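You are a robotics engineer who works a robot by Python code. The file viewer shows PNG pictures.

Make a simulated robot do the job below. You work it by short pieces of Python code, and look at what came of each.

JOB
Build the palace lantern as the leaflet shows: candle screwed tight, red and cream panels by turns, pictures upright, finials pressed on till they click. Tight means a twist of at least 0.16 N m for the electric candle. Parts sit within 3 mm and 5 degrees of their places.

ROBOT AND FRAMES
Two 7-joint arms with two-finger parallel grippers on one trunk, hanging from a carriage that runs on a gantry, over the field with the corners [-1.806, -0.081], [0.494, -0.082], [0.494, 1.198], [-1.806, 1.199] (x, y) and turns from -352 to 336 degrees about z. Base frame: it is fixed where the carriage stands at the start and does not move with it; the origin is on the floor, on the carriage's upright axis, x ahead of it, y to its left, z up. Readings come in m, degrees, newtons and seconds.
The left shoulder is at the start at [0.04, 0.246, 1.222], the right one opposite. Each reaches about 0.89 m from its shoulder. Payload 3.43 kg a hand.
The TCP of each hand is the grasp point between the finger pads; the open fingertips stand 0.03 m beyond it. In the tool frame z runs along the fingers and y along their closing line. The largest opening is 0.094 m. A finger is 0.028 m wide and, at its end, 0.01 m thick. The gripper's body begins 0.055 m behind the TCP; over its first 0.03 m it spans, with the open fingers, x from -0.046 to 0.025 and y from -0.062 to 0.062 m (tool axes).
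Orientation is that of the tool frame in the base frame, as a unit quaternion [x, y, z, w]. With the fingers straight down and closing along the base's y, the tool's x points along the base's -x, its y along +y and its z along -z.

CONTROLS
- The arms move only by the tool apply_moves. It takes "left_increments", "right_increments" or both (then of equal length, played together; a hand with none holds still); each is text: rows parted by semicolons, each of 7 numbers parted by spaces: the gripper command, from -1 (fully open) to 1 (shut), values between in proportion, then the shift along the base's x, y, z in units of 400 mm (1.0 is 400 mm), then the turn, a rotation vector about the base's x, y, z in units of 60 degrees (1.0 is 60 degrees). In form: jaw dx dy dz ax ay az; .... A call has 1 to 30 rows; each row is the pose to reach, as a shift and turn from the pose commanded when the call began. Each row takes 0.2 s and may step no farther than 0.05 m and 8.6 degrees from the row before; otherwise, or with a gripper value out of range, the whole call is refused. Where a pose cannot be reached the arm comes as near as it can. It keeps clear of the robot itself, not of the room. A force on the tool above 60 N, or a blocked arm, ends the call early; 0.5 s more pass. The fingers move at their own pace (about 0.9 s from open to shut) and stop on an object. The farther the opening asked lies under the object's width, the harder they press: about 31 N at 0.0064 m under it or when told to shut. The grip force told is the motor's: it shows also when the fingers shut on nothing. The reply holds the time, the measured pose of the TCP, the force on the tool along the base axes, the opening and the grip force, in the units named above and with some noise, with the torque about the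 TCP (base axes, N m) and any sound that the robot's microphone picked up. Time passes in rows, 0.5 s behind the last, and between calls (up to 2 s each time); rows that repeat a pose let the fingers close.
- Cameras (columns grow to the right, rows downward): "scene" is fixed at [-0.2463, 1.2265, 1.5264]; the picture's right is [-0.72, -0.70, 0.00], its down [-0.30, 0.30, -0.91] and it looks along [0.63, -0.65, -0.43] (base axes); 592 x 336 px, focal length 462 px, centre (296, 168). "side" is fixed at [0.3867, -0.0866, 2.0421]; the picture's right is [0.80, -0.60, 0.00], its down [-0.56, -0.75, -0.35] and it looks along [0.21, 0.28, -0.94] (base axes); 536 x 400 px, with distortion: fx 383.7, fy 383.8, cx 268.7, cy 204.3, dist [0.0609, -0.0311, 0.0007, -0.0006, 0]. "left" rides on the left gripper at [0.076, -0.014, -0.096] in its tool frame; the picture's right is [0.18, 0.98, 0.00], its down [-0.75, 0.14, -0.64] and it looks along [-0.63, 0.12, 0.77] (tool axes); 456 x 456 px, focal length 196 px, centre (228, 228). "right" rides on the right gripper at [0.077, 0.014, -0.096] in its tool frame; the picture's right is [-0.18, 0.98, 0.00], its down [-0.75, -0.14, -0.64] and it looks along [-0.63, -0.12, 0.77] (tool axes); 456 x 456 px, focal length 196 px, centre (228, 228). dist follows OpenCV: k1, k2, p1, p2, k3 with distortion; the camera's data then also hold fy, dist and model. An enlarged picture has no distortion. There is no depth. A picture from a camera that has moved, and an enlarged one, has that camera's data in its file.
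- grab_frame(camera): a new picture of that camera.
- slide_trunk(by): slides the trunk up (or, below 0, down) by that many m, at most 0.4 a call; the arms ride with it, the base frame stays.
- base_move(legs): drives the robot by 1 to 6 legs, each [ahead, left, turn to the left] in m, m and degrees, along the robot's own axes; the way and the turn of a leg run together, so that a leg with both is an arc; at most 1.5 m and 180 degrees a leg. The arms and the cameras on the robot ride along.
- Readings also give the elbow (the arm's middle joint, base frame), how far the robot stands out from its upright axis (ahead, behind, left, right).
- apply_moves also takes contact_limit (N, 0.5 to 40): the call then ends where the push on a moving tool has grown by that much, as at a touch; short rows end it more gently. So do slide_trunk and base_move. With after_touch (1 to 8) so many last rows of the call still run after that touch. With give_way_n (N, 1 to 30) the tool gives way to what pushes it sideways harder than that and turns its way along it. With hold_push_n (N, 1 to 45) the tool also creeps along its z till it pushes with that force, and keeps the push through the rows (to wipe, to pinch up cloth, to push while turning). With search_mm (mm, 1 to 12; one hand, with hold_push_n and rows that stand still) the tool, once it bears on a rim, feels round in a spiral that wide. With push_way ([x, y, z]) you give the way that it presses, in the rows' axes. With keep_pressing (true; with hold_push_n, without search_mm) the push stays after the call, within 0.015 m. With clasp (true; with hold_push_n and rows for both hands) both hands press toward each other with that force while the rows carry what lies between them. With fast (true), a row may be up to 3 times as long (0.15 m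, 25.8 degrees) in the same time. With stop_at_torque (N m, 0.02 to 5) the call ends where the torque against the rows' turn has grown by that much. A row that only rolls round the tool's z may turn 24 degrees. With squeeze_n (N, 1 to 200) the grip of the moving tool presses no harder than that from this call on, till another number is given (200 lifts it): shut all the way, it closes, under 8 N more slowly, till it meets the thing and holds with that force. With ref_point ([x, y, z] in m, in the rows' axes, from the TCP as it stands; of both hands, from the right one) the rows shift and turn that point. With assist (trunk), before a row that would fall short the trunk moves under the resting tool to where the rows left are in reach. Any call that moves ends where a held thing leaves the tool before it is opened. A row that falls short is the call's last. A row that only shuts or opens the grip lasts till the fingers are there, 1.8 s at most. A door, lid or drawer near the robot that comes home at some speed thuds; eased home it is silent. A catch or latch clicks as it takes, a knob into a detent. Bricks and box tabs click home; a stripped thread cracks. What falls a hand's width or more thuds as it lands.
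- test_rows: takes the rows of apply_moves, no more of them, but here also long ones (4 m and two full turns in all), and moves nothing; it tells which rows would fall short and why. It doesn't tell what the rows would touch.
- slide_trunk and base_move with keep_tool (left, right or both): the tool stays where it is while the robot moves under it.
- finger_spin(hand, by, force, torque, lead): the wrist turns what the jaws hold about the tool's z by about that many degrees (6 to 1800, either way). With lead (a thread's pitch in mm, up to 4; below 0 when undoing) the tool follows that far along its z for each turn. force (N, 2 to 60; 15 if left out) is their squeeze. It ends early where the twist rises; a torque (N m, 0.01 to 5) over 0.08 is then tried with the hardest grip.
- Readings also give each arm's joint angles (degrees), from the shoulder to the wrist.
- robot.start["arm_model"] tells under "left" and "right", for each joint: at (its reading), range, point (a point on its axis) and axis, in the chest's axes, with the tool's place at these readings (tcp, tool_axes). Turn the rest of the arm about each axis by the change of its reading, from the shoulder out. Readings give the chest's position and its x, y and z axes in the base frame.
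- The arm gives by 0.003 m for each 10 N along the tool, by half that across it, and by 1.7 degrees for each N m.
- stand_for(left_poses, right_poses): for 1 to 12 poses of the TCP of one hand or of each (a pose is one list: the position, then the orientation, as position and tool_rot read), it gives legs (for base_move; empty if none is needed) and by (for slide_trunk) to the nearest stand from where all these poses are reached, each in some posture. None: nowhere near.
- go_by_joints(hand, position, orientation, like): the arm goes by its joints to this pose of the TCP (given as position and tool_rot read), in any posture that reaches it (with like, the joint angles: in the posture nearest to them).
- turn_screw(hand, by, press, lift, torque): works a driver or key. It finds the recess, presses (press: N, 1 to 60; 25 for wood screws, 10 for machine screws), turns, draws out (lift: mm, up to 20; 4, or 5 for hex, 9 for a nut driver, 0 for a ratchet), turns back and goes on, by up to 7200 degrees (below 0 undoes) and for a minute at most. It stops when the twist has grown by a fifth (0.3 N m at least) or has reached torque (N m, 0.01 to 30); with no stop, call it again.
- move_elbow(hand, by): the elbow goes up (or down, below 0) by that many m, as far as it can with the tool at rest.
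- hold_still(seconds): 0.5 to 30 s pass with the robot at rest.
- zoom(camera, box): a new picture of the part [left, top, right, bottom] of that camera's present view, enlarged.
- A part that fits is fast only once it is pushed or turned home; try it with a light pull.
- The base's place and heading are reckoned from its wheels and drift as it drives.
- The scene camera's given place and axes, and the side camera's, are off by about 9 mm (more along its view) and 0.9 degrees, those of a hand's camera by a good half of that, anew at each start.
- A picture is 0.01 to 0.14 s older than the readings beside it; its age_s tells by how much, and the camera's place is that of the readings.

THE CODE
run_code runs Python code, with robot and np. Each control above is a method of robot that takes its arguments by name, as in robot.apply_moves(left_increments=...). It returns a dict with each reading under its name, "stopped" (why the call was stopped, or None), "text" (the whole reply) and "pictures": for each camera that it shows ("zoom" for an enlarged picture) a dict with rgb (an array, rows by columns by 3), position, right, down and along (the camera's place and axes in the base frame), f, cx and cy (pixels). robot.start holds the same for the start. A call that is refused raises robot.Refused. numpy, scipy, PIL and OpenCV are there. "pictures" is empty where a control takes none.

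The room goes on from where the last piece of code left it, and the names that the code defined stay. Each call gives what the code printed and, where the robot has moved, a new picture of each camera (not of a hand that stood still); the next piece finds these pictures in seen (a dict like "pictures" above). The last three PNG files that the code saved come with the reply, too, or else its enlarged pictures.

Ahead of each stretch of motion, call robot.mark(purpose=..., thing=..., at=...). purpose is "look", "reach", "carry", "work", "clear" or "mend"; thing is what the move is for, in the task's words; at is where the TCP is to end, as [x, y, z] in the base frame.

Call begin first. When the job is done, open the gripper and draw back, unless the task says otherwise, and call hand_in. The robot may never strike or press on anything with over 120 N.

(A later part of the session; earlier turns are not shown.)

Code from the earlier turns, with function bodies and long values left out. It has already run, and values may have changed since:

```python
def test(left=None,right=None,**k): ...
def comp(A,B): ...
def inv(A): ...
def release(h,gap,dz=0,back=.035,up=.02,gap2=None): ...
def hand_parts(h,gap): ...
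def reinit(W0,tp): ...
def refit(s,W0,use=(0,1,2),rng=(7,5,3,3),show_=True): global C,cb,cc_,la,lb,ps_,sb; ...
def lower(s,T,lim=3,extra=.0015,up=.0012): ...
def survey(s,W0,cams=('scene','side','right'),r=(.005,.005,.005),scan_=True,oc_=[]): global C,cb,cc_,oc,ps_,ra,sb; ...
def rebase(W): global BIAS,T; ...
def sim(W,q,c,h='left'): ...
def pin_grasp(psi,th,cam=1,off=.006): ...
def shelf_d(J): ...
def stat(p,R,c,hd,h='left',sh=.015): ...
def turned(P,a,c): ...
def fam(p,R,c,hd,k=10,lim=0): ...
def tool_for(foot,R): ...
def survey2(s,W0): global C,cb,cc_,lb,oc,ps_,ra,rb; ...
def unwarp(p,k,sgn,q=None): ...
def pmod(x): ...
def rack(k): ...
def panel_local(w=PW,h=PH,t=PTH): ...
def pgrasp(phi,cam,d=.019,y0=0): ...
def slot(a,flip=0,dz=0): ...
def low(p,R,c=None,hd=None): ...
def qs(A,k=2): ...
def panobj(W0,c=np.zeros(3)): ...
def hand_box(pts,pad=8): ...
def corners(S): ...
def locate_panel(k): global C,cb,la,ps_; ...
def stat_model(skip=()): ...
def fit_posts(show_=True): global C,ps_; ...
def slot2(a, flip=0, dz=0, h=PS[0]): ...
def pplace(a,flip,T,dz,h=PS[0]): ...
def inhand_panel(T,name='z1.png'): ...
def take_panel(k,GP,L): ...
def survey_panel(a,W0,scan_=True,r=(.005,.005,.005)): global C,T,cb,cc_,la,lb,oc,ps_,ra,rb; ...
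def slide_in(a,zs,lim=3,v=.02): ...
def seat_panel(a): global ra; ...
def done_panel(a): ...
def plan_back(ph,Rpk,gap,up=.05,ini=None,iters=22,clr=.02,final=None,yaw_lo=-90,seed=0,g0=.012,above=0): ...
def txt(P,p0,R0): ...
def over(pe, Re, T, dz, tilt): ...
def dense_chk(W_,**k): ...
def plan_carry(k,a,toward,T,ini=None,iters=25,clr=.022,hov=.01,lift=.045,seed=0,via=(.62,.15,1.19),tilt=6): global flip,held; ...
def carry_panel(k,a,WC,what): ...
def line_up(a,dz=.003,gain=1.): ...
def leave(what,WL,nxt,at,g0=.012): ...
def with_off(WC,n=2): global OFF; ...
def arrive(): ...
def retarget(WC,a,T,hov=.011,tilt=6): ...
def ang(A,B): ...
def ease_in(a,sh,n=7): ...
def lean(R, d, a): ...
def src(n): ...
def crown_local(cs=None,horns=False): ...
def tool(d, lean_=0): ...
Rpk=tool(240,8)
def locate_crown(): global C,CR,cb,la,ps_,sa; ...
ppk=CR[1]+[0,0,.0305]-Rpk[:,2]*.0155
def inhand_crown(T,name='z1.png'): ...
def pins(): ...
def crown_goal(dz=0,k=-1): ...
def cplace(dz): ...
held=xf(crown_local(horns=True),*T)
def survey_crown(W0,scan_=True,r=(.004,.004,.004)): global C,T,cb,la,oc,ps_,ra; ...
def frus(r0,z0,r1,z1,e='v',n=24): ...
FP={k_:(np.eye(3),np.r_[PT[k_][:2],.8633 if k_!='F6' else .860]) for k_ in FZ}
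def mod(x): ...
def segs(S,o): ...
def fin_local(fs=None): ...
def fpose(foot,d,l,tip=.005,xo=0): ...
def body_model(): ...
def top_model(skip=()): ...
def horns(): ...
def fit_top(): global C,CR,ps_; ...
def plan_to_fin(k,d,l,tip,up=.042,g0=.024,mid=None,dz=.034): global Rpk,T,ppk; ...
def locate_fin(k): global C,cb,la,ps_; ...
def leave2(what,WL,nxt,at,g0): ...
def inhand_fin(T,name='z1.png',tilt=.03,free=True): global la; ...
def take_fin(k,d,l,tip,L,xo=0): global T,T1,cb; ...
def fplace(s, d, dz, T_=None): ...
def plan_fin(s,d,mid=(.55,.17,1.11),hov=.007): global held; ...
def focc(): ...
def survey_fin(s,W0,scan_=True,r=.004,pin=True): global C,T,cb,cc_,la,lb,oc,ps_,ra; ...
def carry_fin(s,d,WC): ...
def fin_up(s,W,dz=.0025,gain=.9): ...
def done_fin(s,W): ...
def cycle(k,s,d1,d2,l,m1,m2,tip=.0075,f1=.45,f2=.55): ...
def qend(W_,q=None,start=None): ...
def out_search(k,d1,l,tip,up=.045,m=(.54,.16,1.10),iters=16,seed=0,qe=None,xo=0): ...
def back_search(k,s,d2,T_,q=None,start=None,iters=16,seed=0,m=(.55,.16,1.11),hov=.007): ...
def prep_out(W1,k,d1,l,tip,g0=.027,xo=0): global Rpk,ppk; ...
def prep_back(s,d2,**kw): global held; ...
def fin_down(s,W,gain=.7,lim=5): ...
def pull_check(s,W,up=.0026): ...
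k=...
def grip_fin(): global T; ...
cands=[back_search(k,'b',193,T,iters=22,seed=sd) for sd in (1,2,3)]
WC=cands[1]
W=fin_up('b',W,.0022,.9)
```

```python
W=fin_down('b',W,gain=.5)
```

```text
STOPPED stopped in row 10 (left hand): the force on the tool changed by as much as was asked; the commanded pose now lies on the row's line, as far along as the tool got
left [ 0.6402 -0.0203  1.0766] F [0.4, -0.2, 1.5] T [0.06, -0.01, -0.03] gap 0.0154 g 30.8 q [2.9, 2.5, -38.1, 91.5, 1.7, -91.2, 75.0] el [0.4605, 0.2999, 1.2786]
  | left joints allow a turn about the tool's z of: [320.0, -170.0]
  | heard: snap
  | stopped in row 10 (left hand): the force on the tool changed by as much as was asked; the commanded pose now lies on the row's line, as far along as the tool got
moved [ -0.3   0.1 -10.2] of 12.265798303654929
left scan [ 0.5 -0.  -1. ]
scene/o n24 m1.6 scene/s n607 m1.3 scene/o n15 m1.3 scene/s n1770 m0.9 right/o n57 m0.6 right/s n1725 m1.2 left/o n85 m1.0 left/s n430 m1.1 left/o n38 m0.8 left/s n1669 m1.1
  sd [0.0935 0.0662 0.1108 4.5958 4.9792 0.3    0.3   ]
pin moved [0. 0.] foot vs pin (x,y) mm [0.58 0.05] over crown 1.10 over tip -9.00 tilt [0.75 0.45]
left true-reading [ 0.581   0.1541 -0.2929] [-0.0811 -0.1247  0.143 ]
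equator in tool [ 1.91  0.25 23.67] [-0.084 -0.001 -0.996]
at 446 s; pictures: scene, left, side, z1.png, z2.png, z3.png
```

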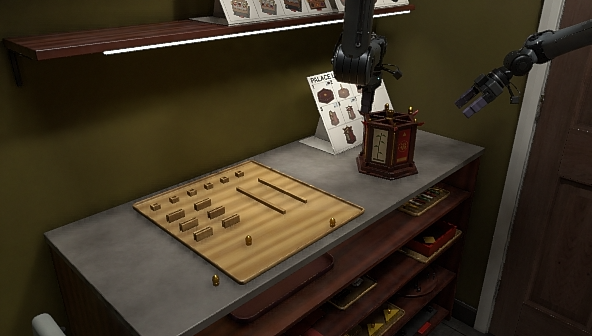

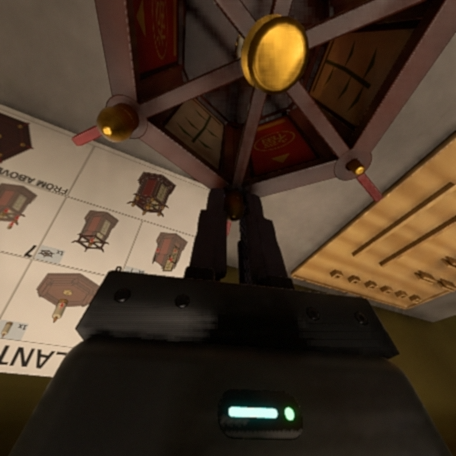

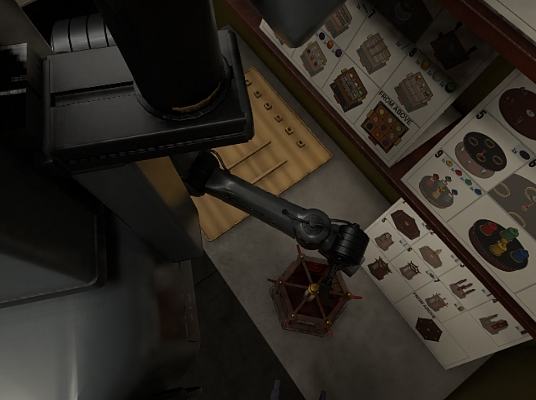

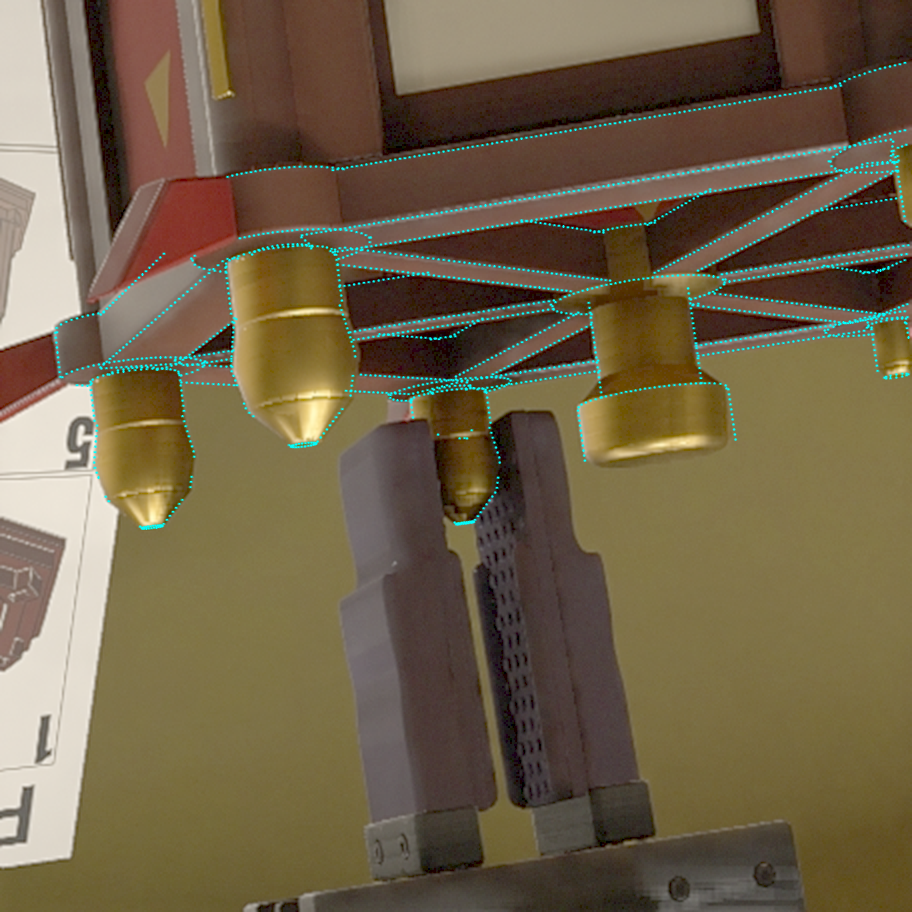

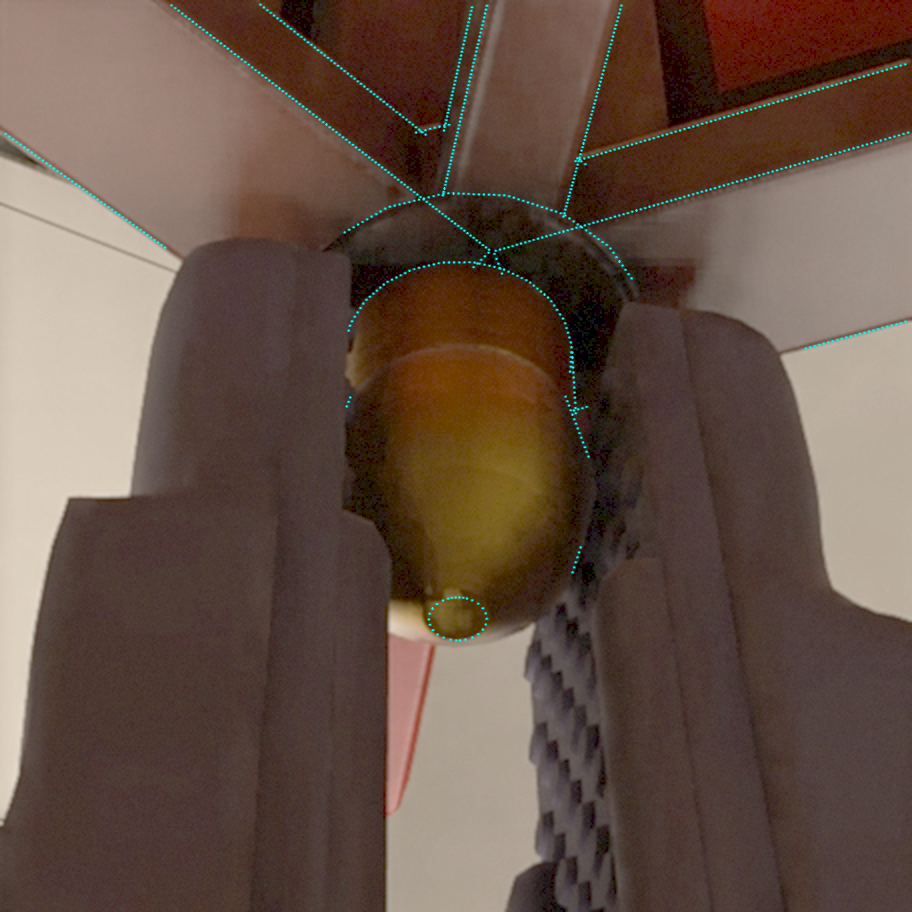

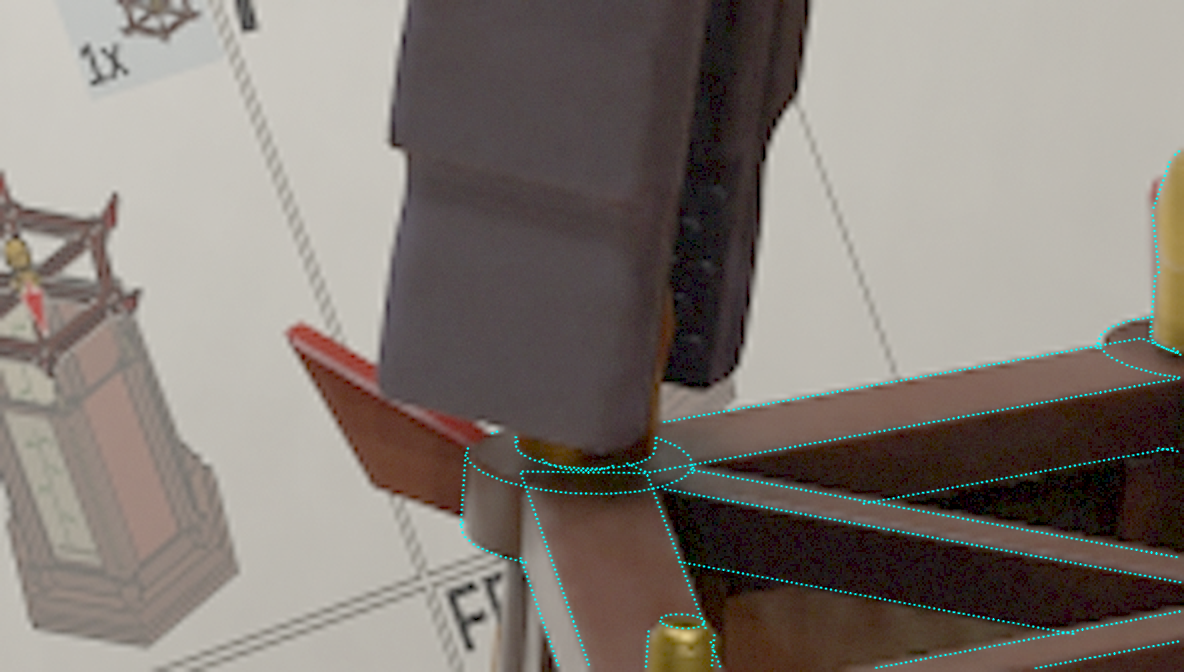

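```python
ok=pull_check('b',W);print(ok)
```

```text
left [ 0.6402 -0.0177  1.0775] F [0.4, 1.2, -1.5] T [0.01, -0.07, -0.02] gap 0.0154 g 30.7 q [2.7, 2.7, -38.3, 92.1, 1.8, -91.4, 75.1] el [0.4637, 0.2988, 1.2801]
  | left joints allow a turn about the tool's z of: [320.0, -170.0]
pull: moved [0.  2.6 0.9] mean force [-0.02, -0.29, -1.49]
left [ 0.6406 -0.0211  1.0753] F [-0.6, 0.1, 1.1] T [0.06, 0.01, 0.01] gap 0.0154 g 31.4 q [2.8, 2.5, -38.1, 91.6, 1.8, -91.1, 75.0] el [0.4602, 0.299, 1.2831]
  | left joints allow a turn about the tool's z of: [320.0, -170.0]
back: moved [ 0.4 -0.8 -1.3] mean force [-0.25, 0.08, 1.14]
True
at 448 s; pictures: scene, side, z1.png
```

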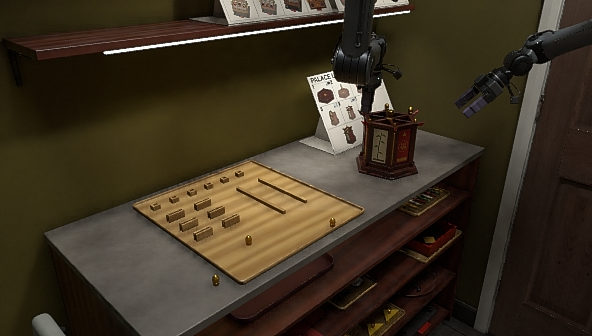

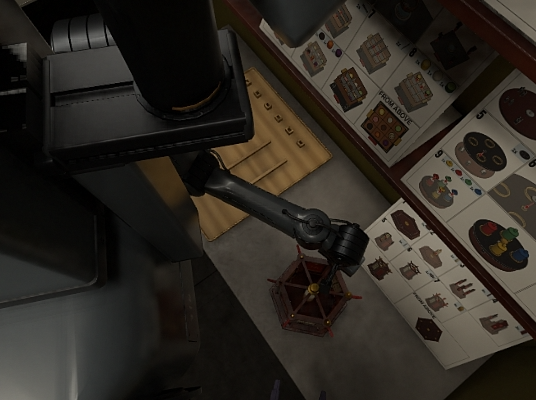

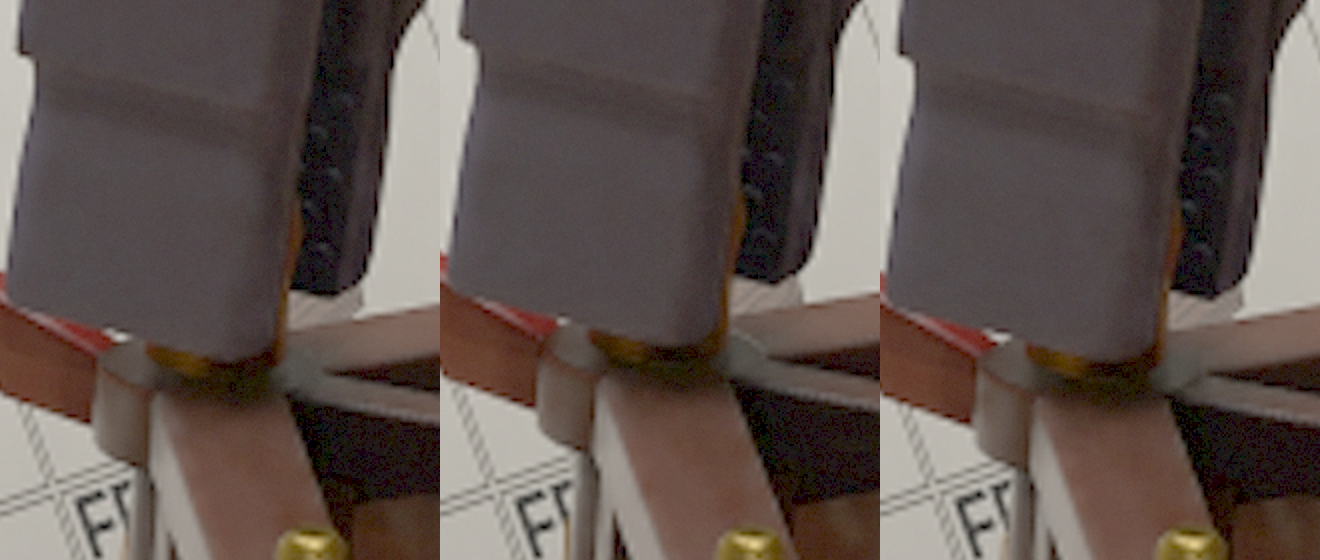

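```python
done_fin('b',W)
k='F6';d1,l,tip=240,6,.0075
print({a:FP[a][1].round(4) for a in FP})
W1,pp,Rp=out_search(k,d1,l,tip,up=.05,m=(.52,.13,1.12),iters=20); qend(W1+[(pp,Rp)]); WL=prep_out(W1,k,d1,l,tip)
```

```text
{'F1': array([0.4297, 0.3965, 0.8633]), 'F2': array([0.4883, 0.4767, 0.8633]), 'F3': array([0.4619, 0.5246, 0.8633]), 'F4': array([0.4805, 0.5739, 0.8633]), 'F5': array([0.5233, 0.6121, 0.8633]), 'F6': array([0.4563, 0.7632, 0.86  ])}
cost 41.6 rows 26 len 0.89 clear 27 arm 62 margin 12 err 0.006 [-11.  11. 107.  52. -19. -58.  -4.]
    [0.594 0.128 1.125] [ 0.1   0.15 -0.98] [-0.94 -0.32 -0.14]
    [0.489 0.661 0.989] [-0.53  0.27 -0.81] [-0.72 -0.64  0.26]
   margin 12 q1min -42 q2min -2 q4max 123 q6min -103 end [-13.  16. 106.  37. -16. -49.  -7.] rows 29
left n 87 ik err 0.0002 min margin 12 q end [-13.  16. 104.  37. -17. -49.  -5.] el [0.4  0.47 1.31]
   clear: fing-Nb 4.2@3, fing-F6 5.2@82, fing-table 6.1@86, fing-Sb 9.9@1, fing-rim 10.4@86, fing-tray 11.1@86, fing-crown 11.7@0, fing-W43 23.0@0, fing-W343 23.0@0
29 rows: every row is in reach
at 448 s; pictures: scene, side
```

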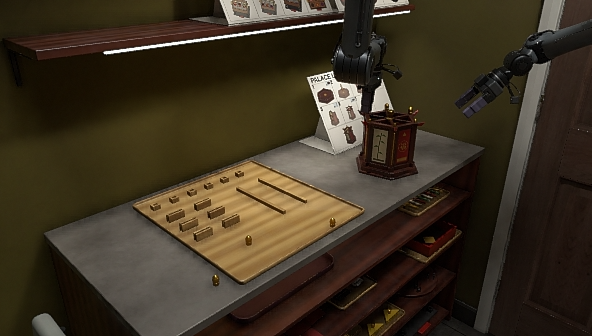

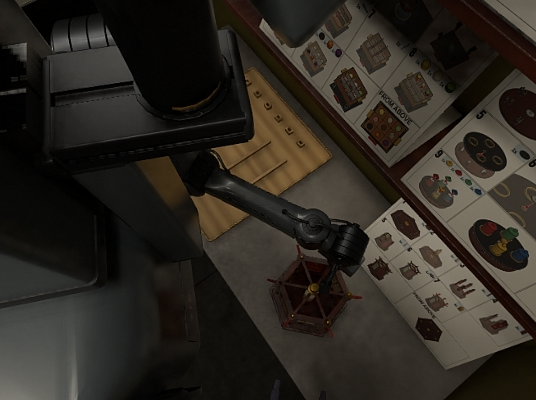

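```python
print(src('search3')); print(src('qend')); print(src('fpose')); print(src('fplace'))
Wa=W1
for sd in (1,2):
    Wb,pp,Rp=out_search(k,d1,l,tip,up=.05,m=(.56,.13,1.12),iters=20,seed=sd); qend(Wb+[(pp,Rp)]); globals()['Wb%d'%sd]=Wb
```

```text
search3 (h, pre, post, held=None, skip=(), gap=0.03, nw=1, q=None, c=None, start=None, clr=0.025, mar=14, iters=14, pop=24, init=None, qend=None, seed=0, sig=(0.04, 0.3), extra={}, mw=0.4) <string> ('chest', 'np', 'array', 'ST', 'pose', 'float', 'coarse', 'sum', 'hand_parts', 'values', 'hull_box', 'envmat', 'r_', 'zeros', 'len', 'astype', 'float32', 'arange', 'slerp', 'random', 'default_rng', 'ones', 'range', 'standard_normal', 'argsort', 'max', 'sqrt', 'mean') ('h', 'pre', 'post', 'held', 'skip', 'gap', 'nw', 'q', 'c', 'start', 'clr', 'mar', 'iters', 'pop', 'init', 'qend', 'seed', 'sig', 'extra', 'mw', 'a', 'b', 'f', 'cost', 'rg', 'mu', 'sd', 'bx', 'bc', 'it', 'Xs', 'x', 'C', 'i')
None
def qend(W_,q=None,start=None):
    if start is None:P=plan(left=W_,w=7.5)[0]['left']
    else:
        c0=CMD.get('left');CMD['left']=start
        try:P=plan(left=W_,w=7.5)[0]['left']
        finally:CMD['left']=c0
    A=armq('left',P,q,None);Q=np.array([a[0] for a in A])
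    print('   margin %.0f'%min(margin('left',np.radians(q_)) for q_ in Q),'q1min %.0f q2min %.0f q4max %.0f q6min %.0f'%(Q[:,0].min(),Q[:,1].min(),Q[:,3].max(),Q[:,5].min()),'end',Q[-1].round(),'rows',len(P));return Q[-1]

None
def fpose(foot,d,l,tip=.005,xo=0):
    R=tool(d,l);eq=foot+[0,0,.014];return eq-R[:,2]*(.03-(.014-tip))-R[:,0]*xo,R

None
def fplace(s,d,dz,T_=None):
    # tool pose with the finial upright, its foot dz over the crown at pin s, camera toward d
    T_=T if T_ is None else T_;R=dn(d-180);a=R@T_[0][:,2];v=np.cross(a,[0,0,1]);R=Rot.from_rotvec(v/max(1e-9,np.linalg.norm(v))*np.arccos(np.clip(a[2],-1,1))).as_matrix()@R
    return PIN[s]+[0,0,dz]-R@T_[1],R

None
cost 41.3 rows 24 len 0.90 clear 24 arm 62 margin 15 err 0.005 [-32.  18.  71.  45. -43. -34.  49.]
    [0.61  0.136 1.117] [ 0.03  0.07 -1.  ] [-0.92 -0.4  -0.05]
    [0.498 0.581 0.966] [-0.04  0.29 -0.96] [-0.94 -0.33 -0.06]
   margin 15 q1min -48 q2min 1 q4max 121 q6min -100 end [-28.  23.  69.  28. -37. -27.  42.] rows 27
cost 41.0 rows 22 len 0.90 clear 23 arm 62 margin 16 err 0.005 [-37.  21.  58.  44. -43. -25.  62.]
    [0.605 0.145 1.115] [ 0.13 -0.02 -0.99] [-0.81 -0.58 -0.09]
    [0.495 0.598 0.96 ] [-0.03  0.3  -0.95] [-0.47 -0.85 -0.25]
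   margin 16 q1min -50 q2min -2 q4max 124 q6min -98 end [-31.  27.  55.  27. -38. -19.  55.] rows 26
at 448 s; pictures: none, as the robot has not moved
```

```python
W1=Wb1;WL=prep_out(W1,k,d1,l,tip)
qe=qend(W1+[(ppk,Rpk)])
Tp=comp(inv((Rpk,ppk)),FP[k])
for sd in (0,1):
    Wc=back_search(k,'e',193,Tp,q=qe,start=(ppk,Rpk),iters=16,seed=sd,m=(.52,.16,1.11));qend(Wc,q=qe,start=(ppk,Rpk))
```

```text
left n 81 ik err 0.0002 min margin 15 q end [-28.  24.  66.  28. -37. -26.  44.] el [0.38 0.53 1.35]
   clear: fing-Nb 4.2@3, fing-F6 5.2@76, fing-table 6.1@80, fing-Sb 9.9@1, fing-rim 10.4@80, fing-tray 11.1@80, fing-crown 11.7@0, fing-W43 23.0@0, fing-W343 23.0@0
27 rows: every row is in reach
   margin 15 q1min -48 q2min 1 q4max 121 q6min -100 end [-28.  23.  69.  28. -37. -27.  42.] rows 27
cost 44.0 rows 23 len 0.91 clear 18 arm 142 margin 12 err 0.014 [  4.   4. -65.  96.  -3. -96. 106.]
    [0.487 0.592 0.957] [-0.16  0.39 -0.91] [-0.69 -0.7  -0.18]
    [0.488 0.149 1.122] [-0.25  0.01 -0.97] [-0.71 -0.68  0.18]
   margin 13 q1min -50 q2min -1 q4max 126 q6min -102 end [  4.   4. -65.  96.  -3. -96. 106.] rows 25
cost 44.3 rows 23 len 0.92 clear 18 arm 143 margin 13 err 0.014 [  4.   4. -65.  96.  -2. -96. 106.]
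    [0.496 0.602 0.959] [-0.23  0.37 -0.9 ] [-0.56 -0.81 -0.19]
    [0.525 0.15  1.121] [-0.04  0.1  -0.99] [-0.94 -0.33  0.  ]
   margin 13 q1min -50 q2min 1 q4max 125 q6min -102 end [  4.   4. -65.  96.  -2. -96. 105.] rows 25
at 448 s; pictures: scene, side
```

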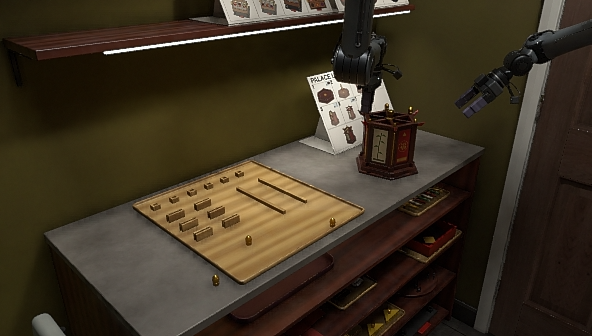

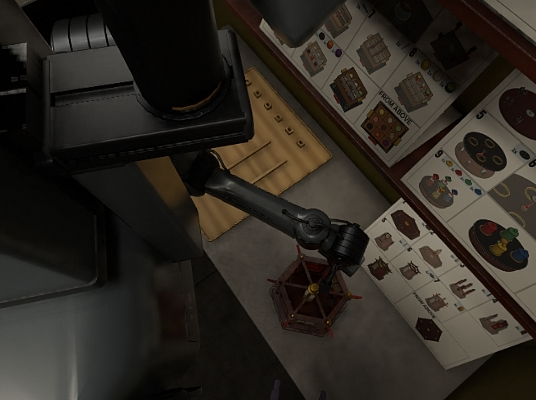

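```python
r=leave2('finial',WL,'finial',ppk,.027); fit_top(); L=locate_fin(k)
```

```text
left [ 0.6404 -0.0202  1.0746] F [-0.3, 0.3, -0.4] T [-0.01, 0.05, -0.02] gap 0.0274 g 0.0 q [2.9, 2.5, -38.2, 91.4, 1.8, -91.0, 75.0] el [0.4619, 0.2999, 1.2809]
  | left joints allow a turn about the tool's z of: [320.0, -170.0]
left [0.4566 0.759  0.9305] F [-0.3, 0.7, -0.1] T [0.02, 0.06, -0.02] gap 0.0274 g 0.2 q [-32.7, 18.3, 69.6, 43.9, -42.6, -32.9, 49.8] el [0.3419, 0.5092, 1.3497]
  | left joints allow a turn about the tool's z of: [360.0, -260.0]
  left err mm [-0.2 -0.5 -0.4] deg [-0.13 -0.02 -0.3 ]
crown vs goal [-0.07  0.36  0.76] [-0.01 -0.01 -0.04]
b finial off socket [-0.2 -0.1] over crown 1.2 | a pin off socket [0.  0.3] over crown 0.3 | f pin off socket [-0.1  0.1] over crown 0.3 | e pin off socket [ 0.3 -0.1] over crown 0.3 | d finial off socket [-0.   0.3] over crown 1.1 | c finial off socket [-0.2  0.7] over crown 1.2 | 
scan [-3.3  1.5 -0. ]
left/o n97 m0.5 scene/o n68 m0.4
  sd [0.2622 0.226  0.0973]
finial [ 0.0902 -0.0376  0.0088] true-reading [-1.6364 -0.4664 -0.7424] [0.1219 0.0209 0.3012]
at 454 s; pictures: scene, left, side, z3.png, z1.png, z2.png
```

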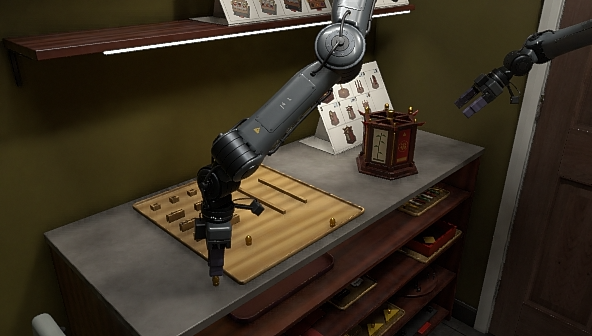

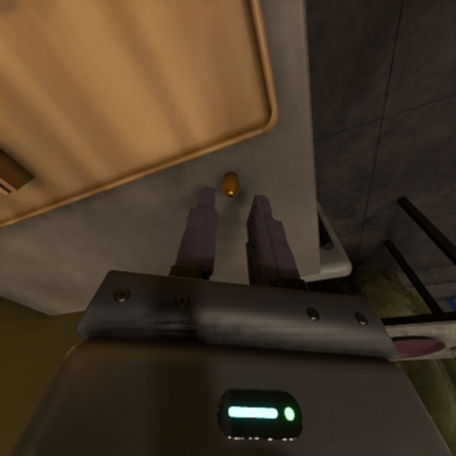

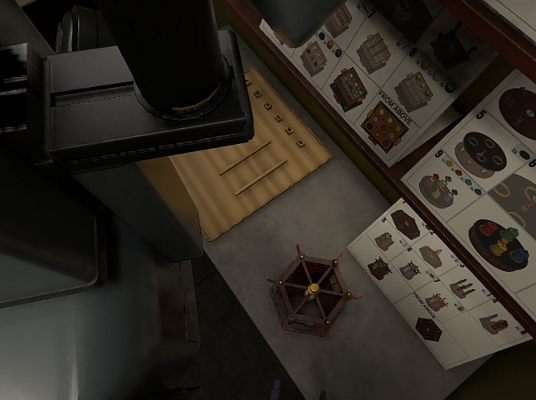

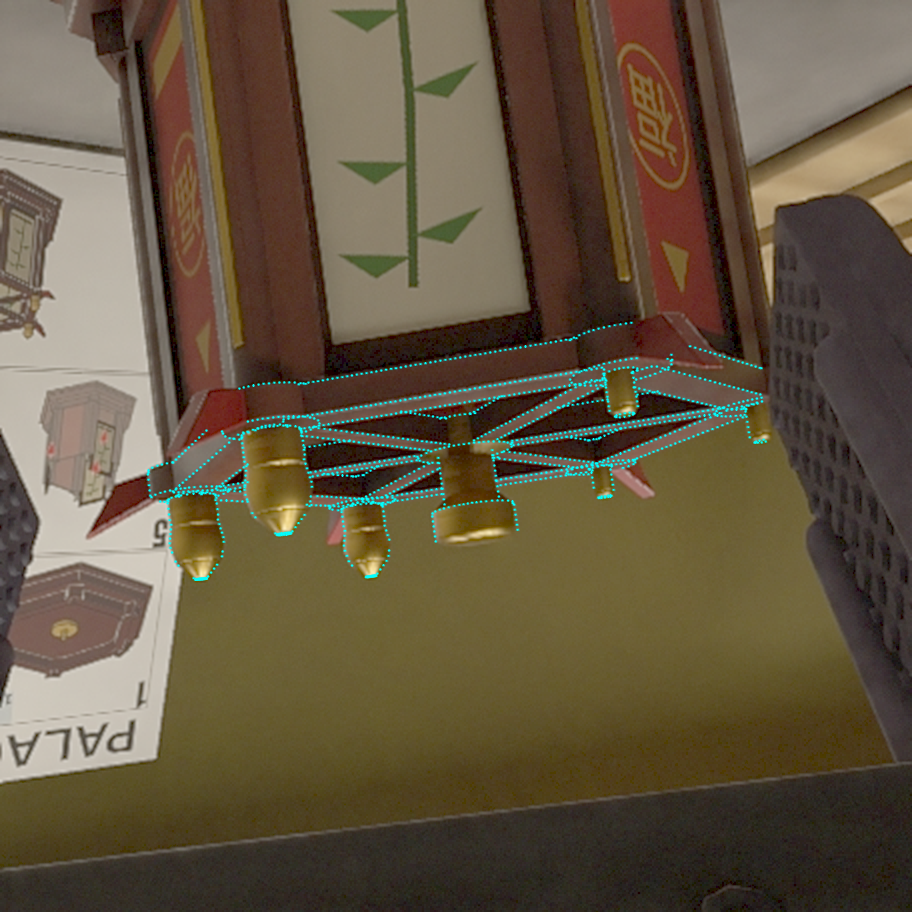

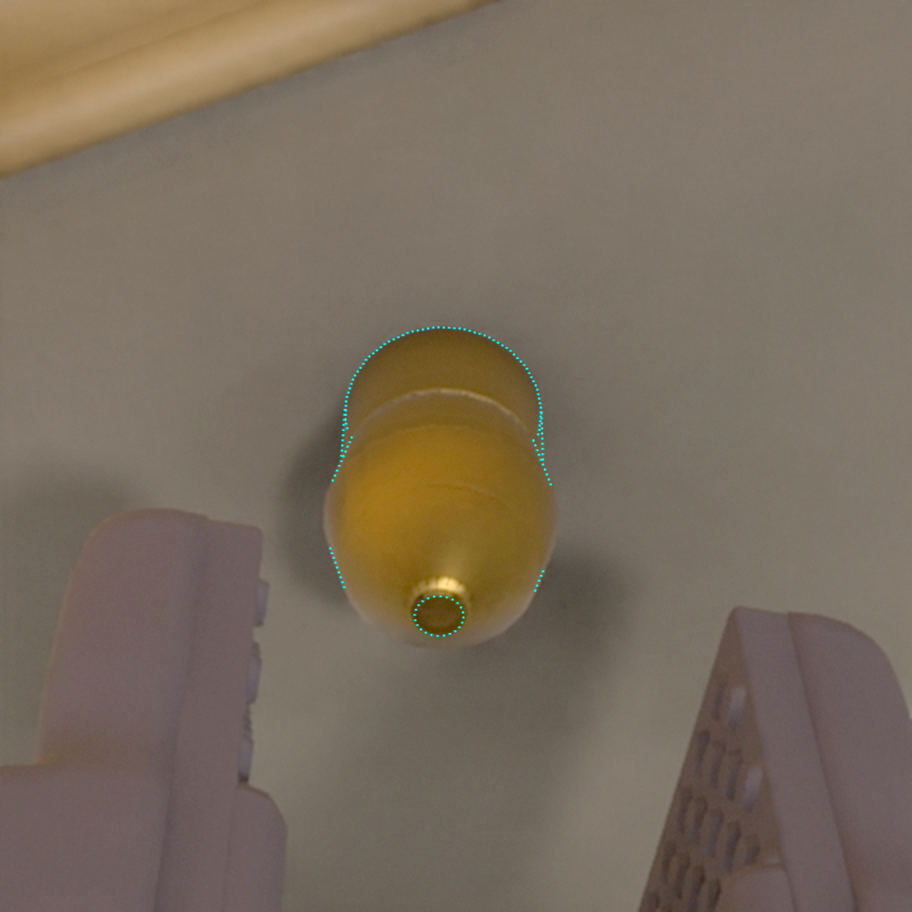

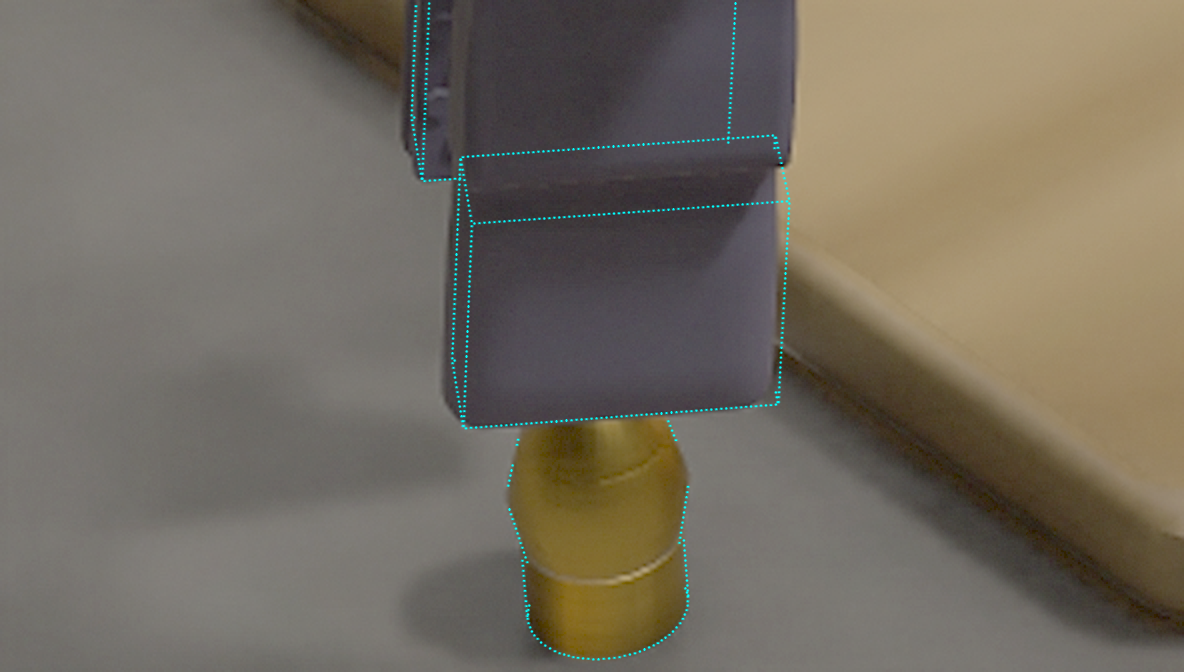

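```python
take_fin(k,d1,l,tip,L)
```

```text
left [0.457  0.7613 0.8965] F [0.0, 0.1, -1.4] T [-0.04, -0.01, 0.02] gap 0.0274 g 0.1 q [-27.7, 24.3, 67.0, 27.6, -36.8, -26.3, 42.6] el [0.3776, 0.5254, 1.3545]
  | left joints allow a turn about the tool's z of: [360.0, -250.0]
  left err mm [ 0.1  1.8 -0.4] deg [-0.02  0.04 -0.45]
planned [ 0.   0.  23.5] [-0.1045 -0.     -0.9945]
left/o n117 m0.8
  sd [0.1853 0.0494 0.2996 2.7418 2.4015 0.001 ]
equator in tool [ 0.6166 -0.1248 23.5758] axis [-0.1022  0.0001 -0.9948]
at 455 s; pictures: scene, left, side, z1.png, z2.png
```

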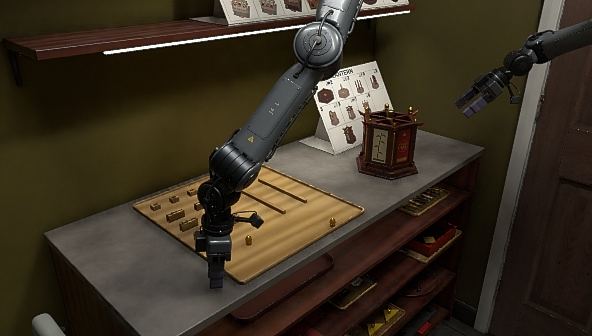

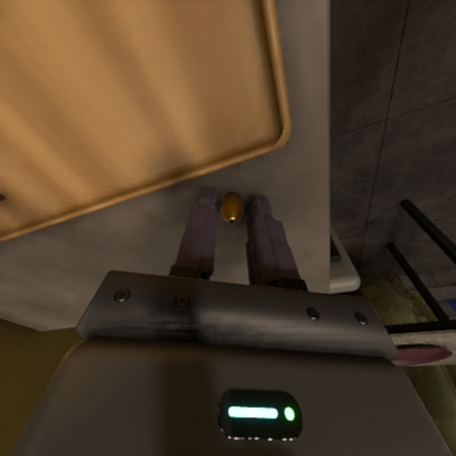

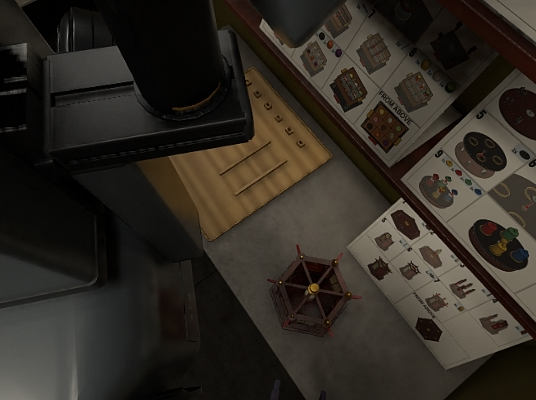

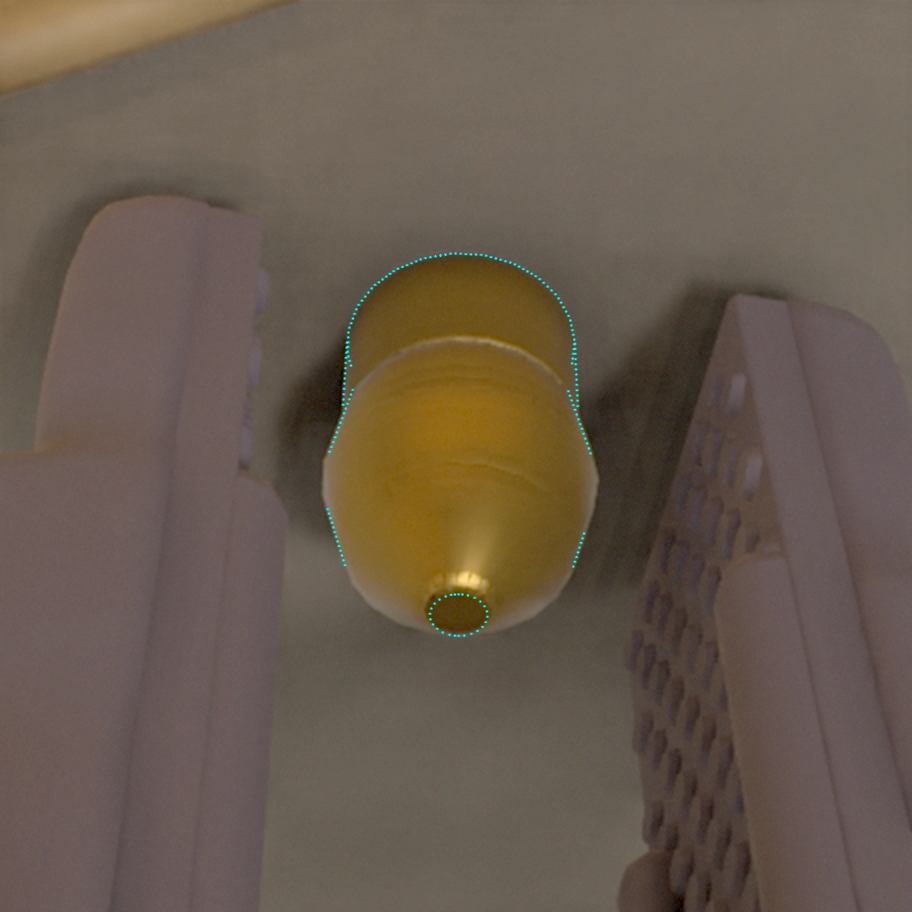

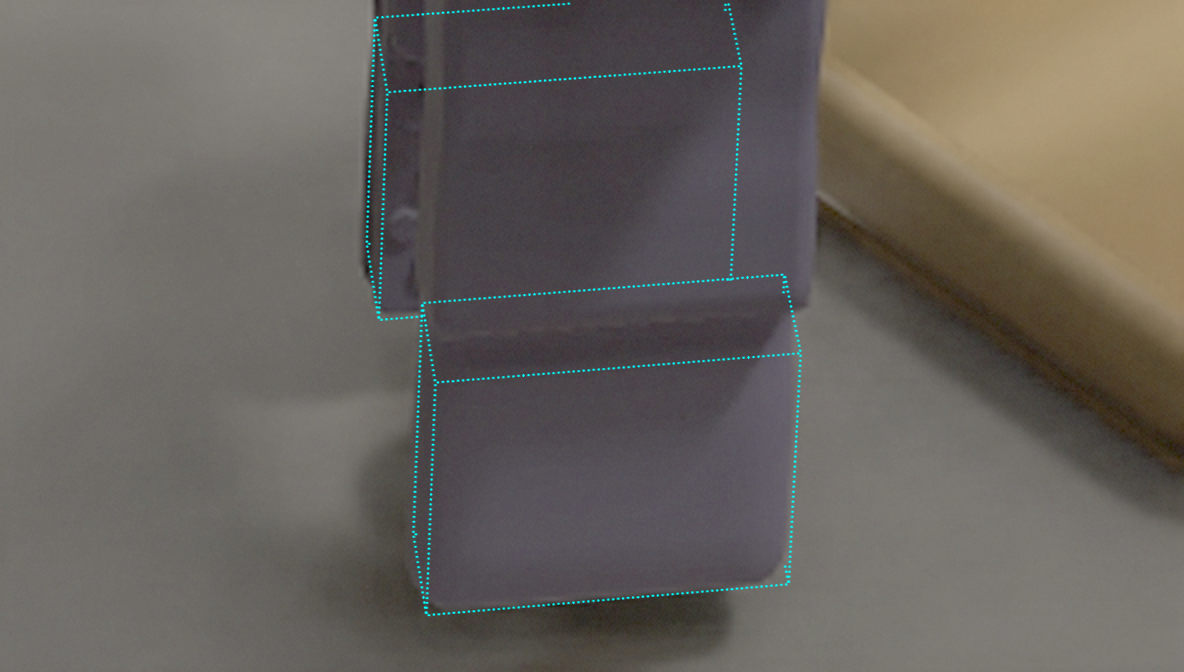

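```python
grip_fin(); WC=prep_back('e',193,iters=20,seed=1,m=(.53,.16,1.11)); qend(WC)
```

```text
shift [0. 0. 0.]
left [0.4568 0.7613 0.8964] F [-0.4, -0.8, 0.2] T [-0.01, -0.02, -0.02] gap 0.0152 g 30.5 q [-27.8, 24.3, 66.9, 27.6, -36.7, -26.3, 42.6] el [0.3776, 0.5254, 1.3545]
  | left joints allow a turn about the tool's z of: [360.0, -250.0]
left/o n86 m0.7
  sd [0.2207 0.0763 0.3524 3.46   3.0173 0.001 ]
equator in tool [ 0.1982  0.1808 24.0099] axis [-0.0993 -0.0009 -0.9951]
cost 44.9 rows 23 len 0.91 clear 18 arm 134 margin 10 err 0.016 [  4.   4. -65.  97.  -1. -96. 104.]
    [0.501 0.544 0.985] [-0.2   0.42 -0.88] [-0.78 -0.61 -0.11]
    [0.509 0.113 1.121] [-0.09  0.11 -0.99] [-0.9  -0.43  0.03]
left n 75 ik err 0.0002 min margin 11 q end [  4.   4. -65.  97.  -2. -96. 105.] el [0.46 0.3  1.28]
   clear: held-table 4.0@0, held-Se 8.9@74, fing-table 10.7@0, fing-rim 14.0@0, fing-tray 14.6@0, fing-Se 15.6@74, held-crown 16.2@74, held-rim 19.7@4, fing-crown 22.8@74, held-tray 23.2@4
[[ -30   21   68   36  -39  -29   47]
 [ -37    5   60   73  -35  -47   55]
 [ -45    3   34   94  -11  -65   53]
 [ -49   11   12  106    3  -78   57]
 [ -49   16   -2  116    8  -85   64]
 [ -41   21  -18  122    9  -93   74]
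 [ -29   20  -31  123    6 -100   83]
 [ -16   15  -43  119    3 -104   92]
 [  -2    9  -59  108   -1 -102  102]
 [   4    4  -65   97   -2  -96  105]]
left n 1 ik err 0.0000 min margin 21 q end [  4.   4. -65.  94.  -2. -94. 105.] el [0.46 0.3  1.28]
   clear: held-Se -0.5@0, held-crown 1.3@0, fing-Se 4.4@0, fing-crown 6.7@0
26 rows: every row is in reach
   margin 11 q1min -49 q2min 1 q4max 123 q6min -104 end [  4.   4. -65.  97.  -0. -96. 104.] rows 25
at 456 s; pictures: scene, left, side, z1.png, z2.png
```

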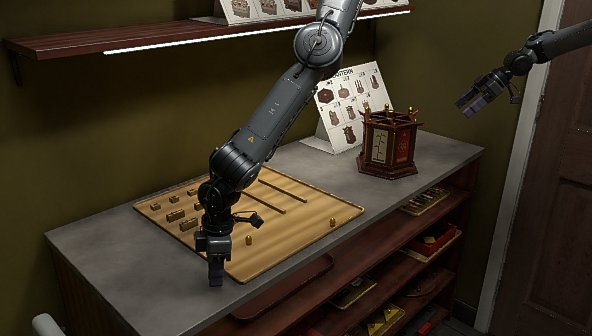

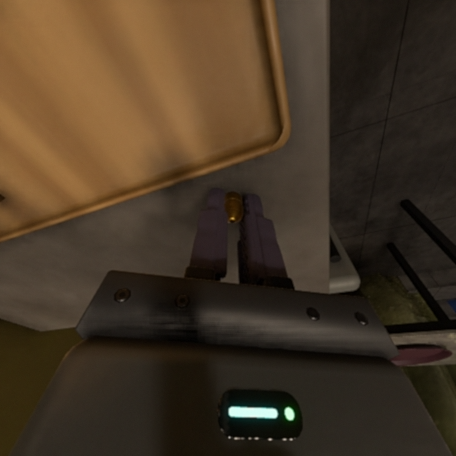

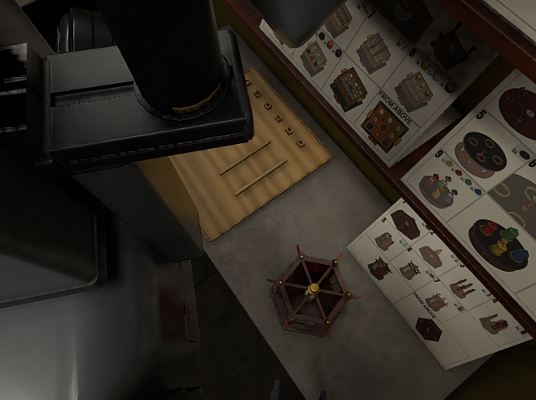

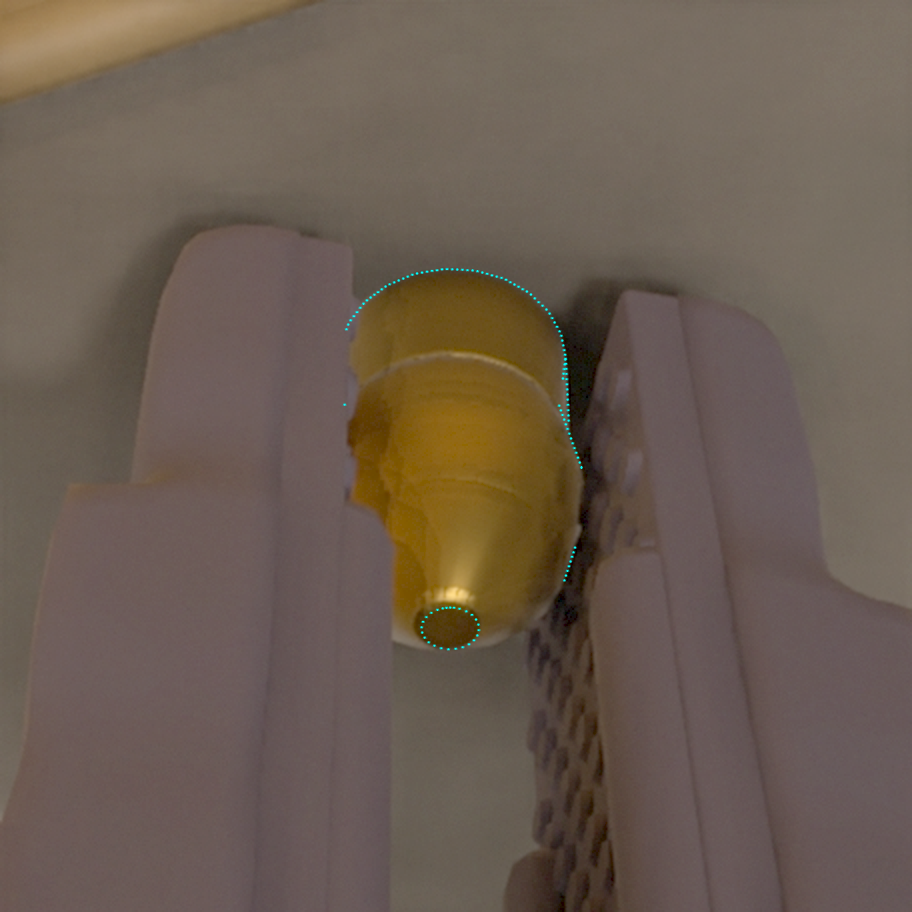

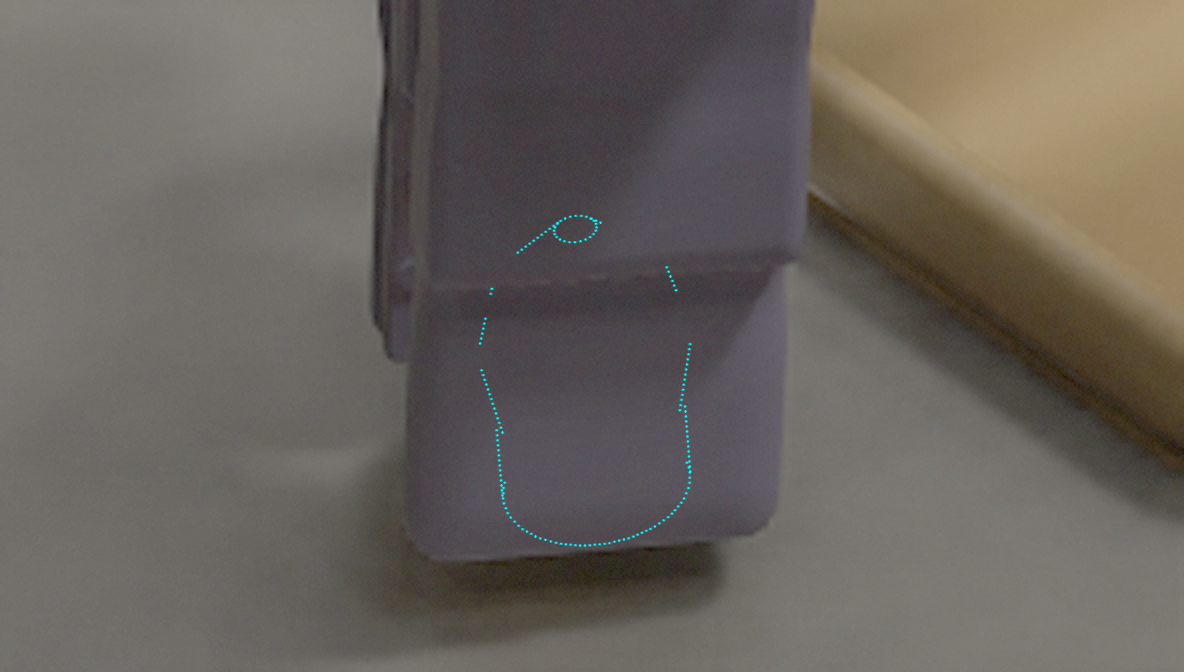

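```python
r=carry_fin('e',193,WC); W=survey_fin('e',arrive())
```

```text
OFF [-0.9088 -1.8454 -0.02  ]
left [ 0.4759 -0.0598  1.0929] F [-0.1, 0.8, -0.3] T [0.02, -0.02, 0.02] gap 0.0152 g 31.3 q [4.2, 3.5, -64.5, 96.3, -1.5, -96.1, 103.8] el [0.458, 0.2982, 1.2851]
  | left joints allow a turn about the tool's z of: [170.0, -130.0]
  left err mm [3.9 1.6 0.3] deg [ 0.09  0.18 -0.24]
left scan [ 3.5 -1.5  0.5]
scene/o n55 m0.8 scene/s n838 m1.7 scene/o n33 m0.8 scene/s n1728 m1.0 right/o n75 m1.7 right/s n1375 m1.3 left/o n116 m1.1 left/s n508 m1.4 left/o n50 m1.2 left/s n1202 m0.8
  sd [0.09   0.063  0.0855 5.5389 3.9226 0.068  0.0639]
pin moved [ 0.11 -0.03] foot vs pin (x,y) mm [ 3.7  -1.65] over crown 17.04 over tip 6.94 tilt [-0.51 -0.2 ]
left true-reading [ 0.5842 -1.6581  0.1168] [-0.0519 -0.0248  0.1709]
equator in tool [ 0.02  0.28 24.51] [-0.087 -0.001 -0.996]
at 462 s; pictures: scene, left, side, z1.png, z2.png, z3.png
```

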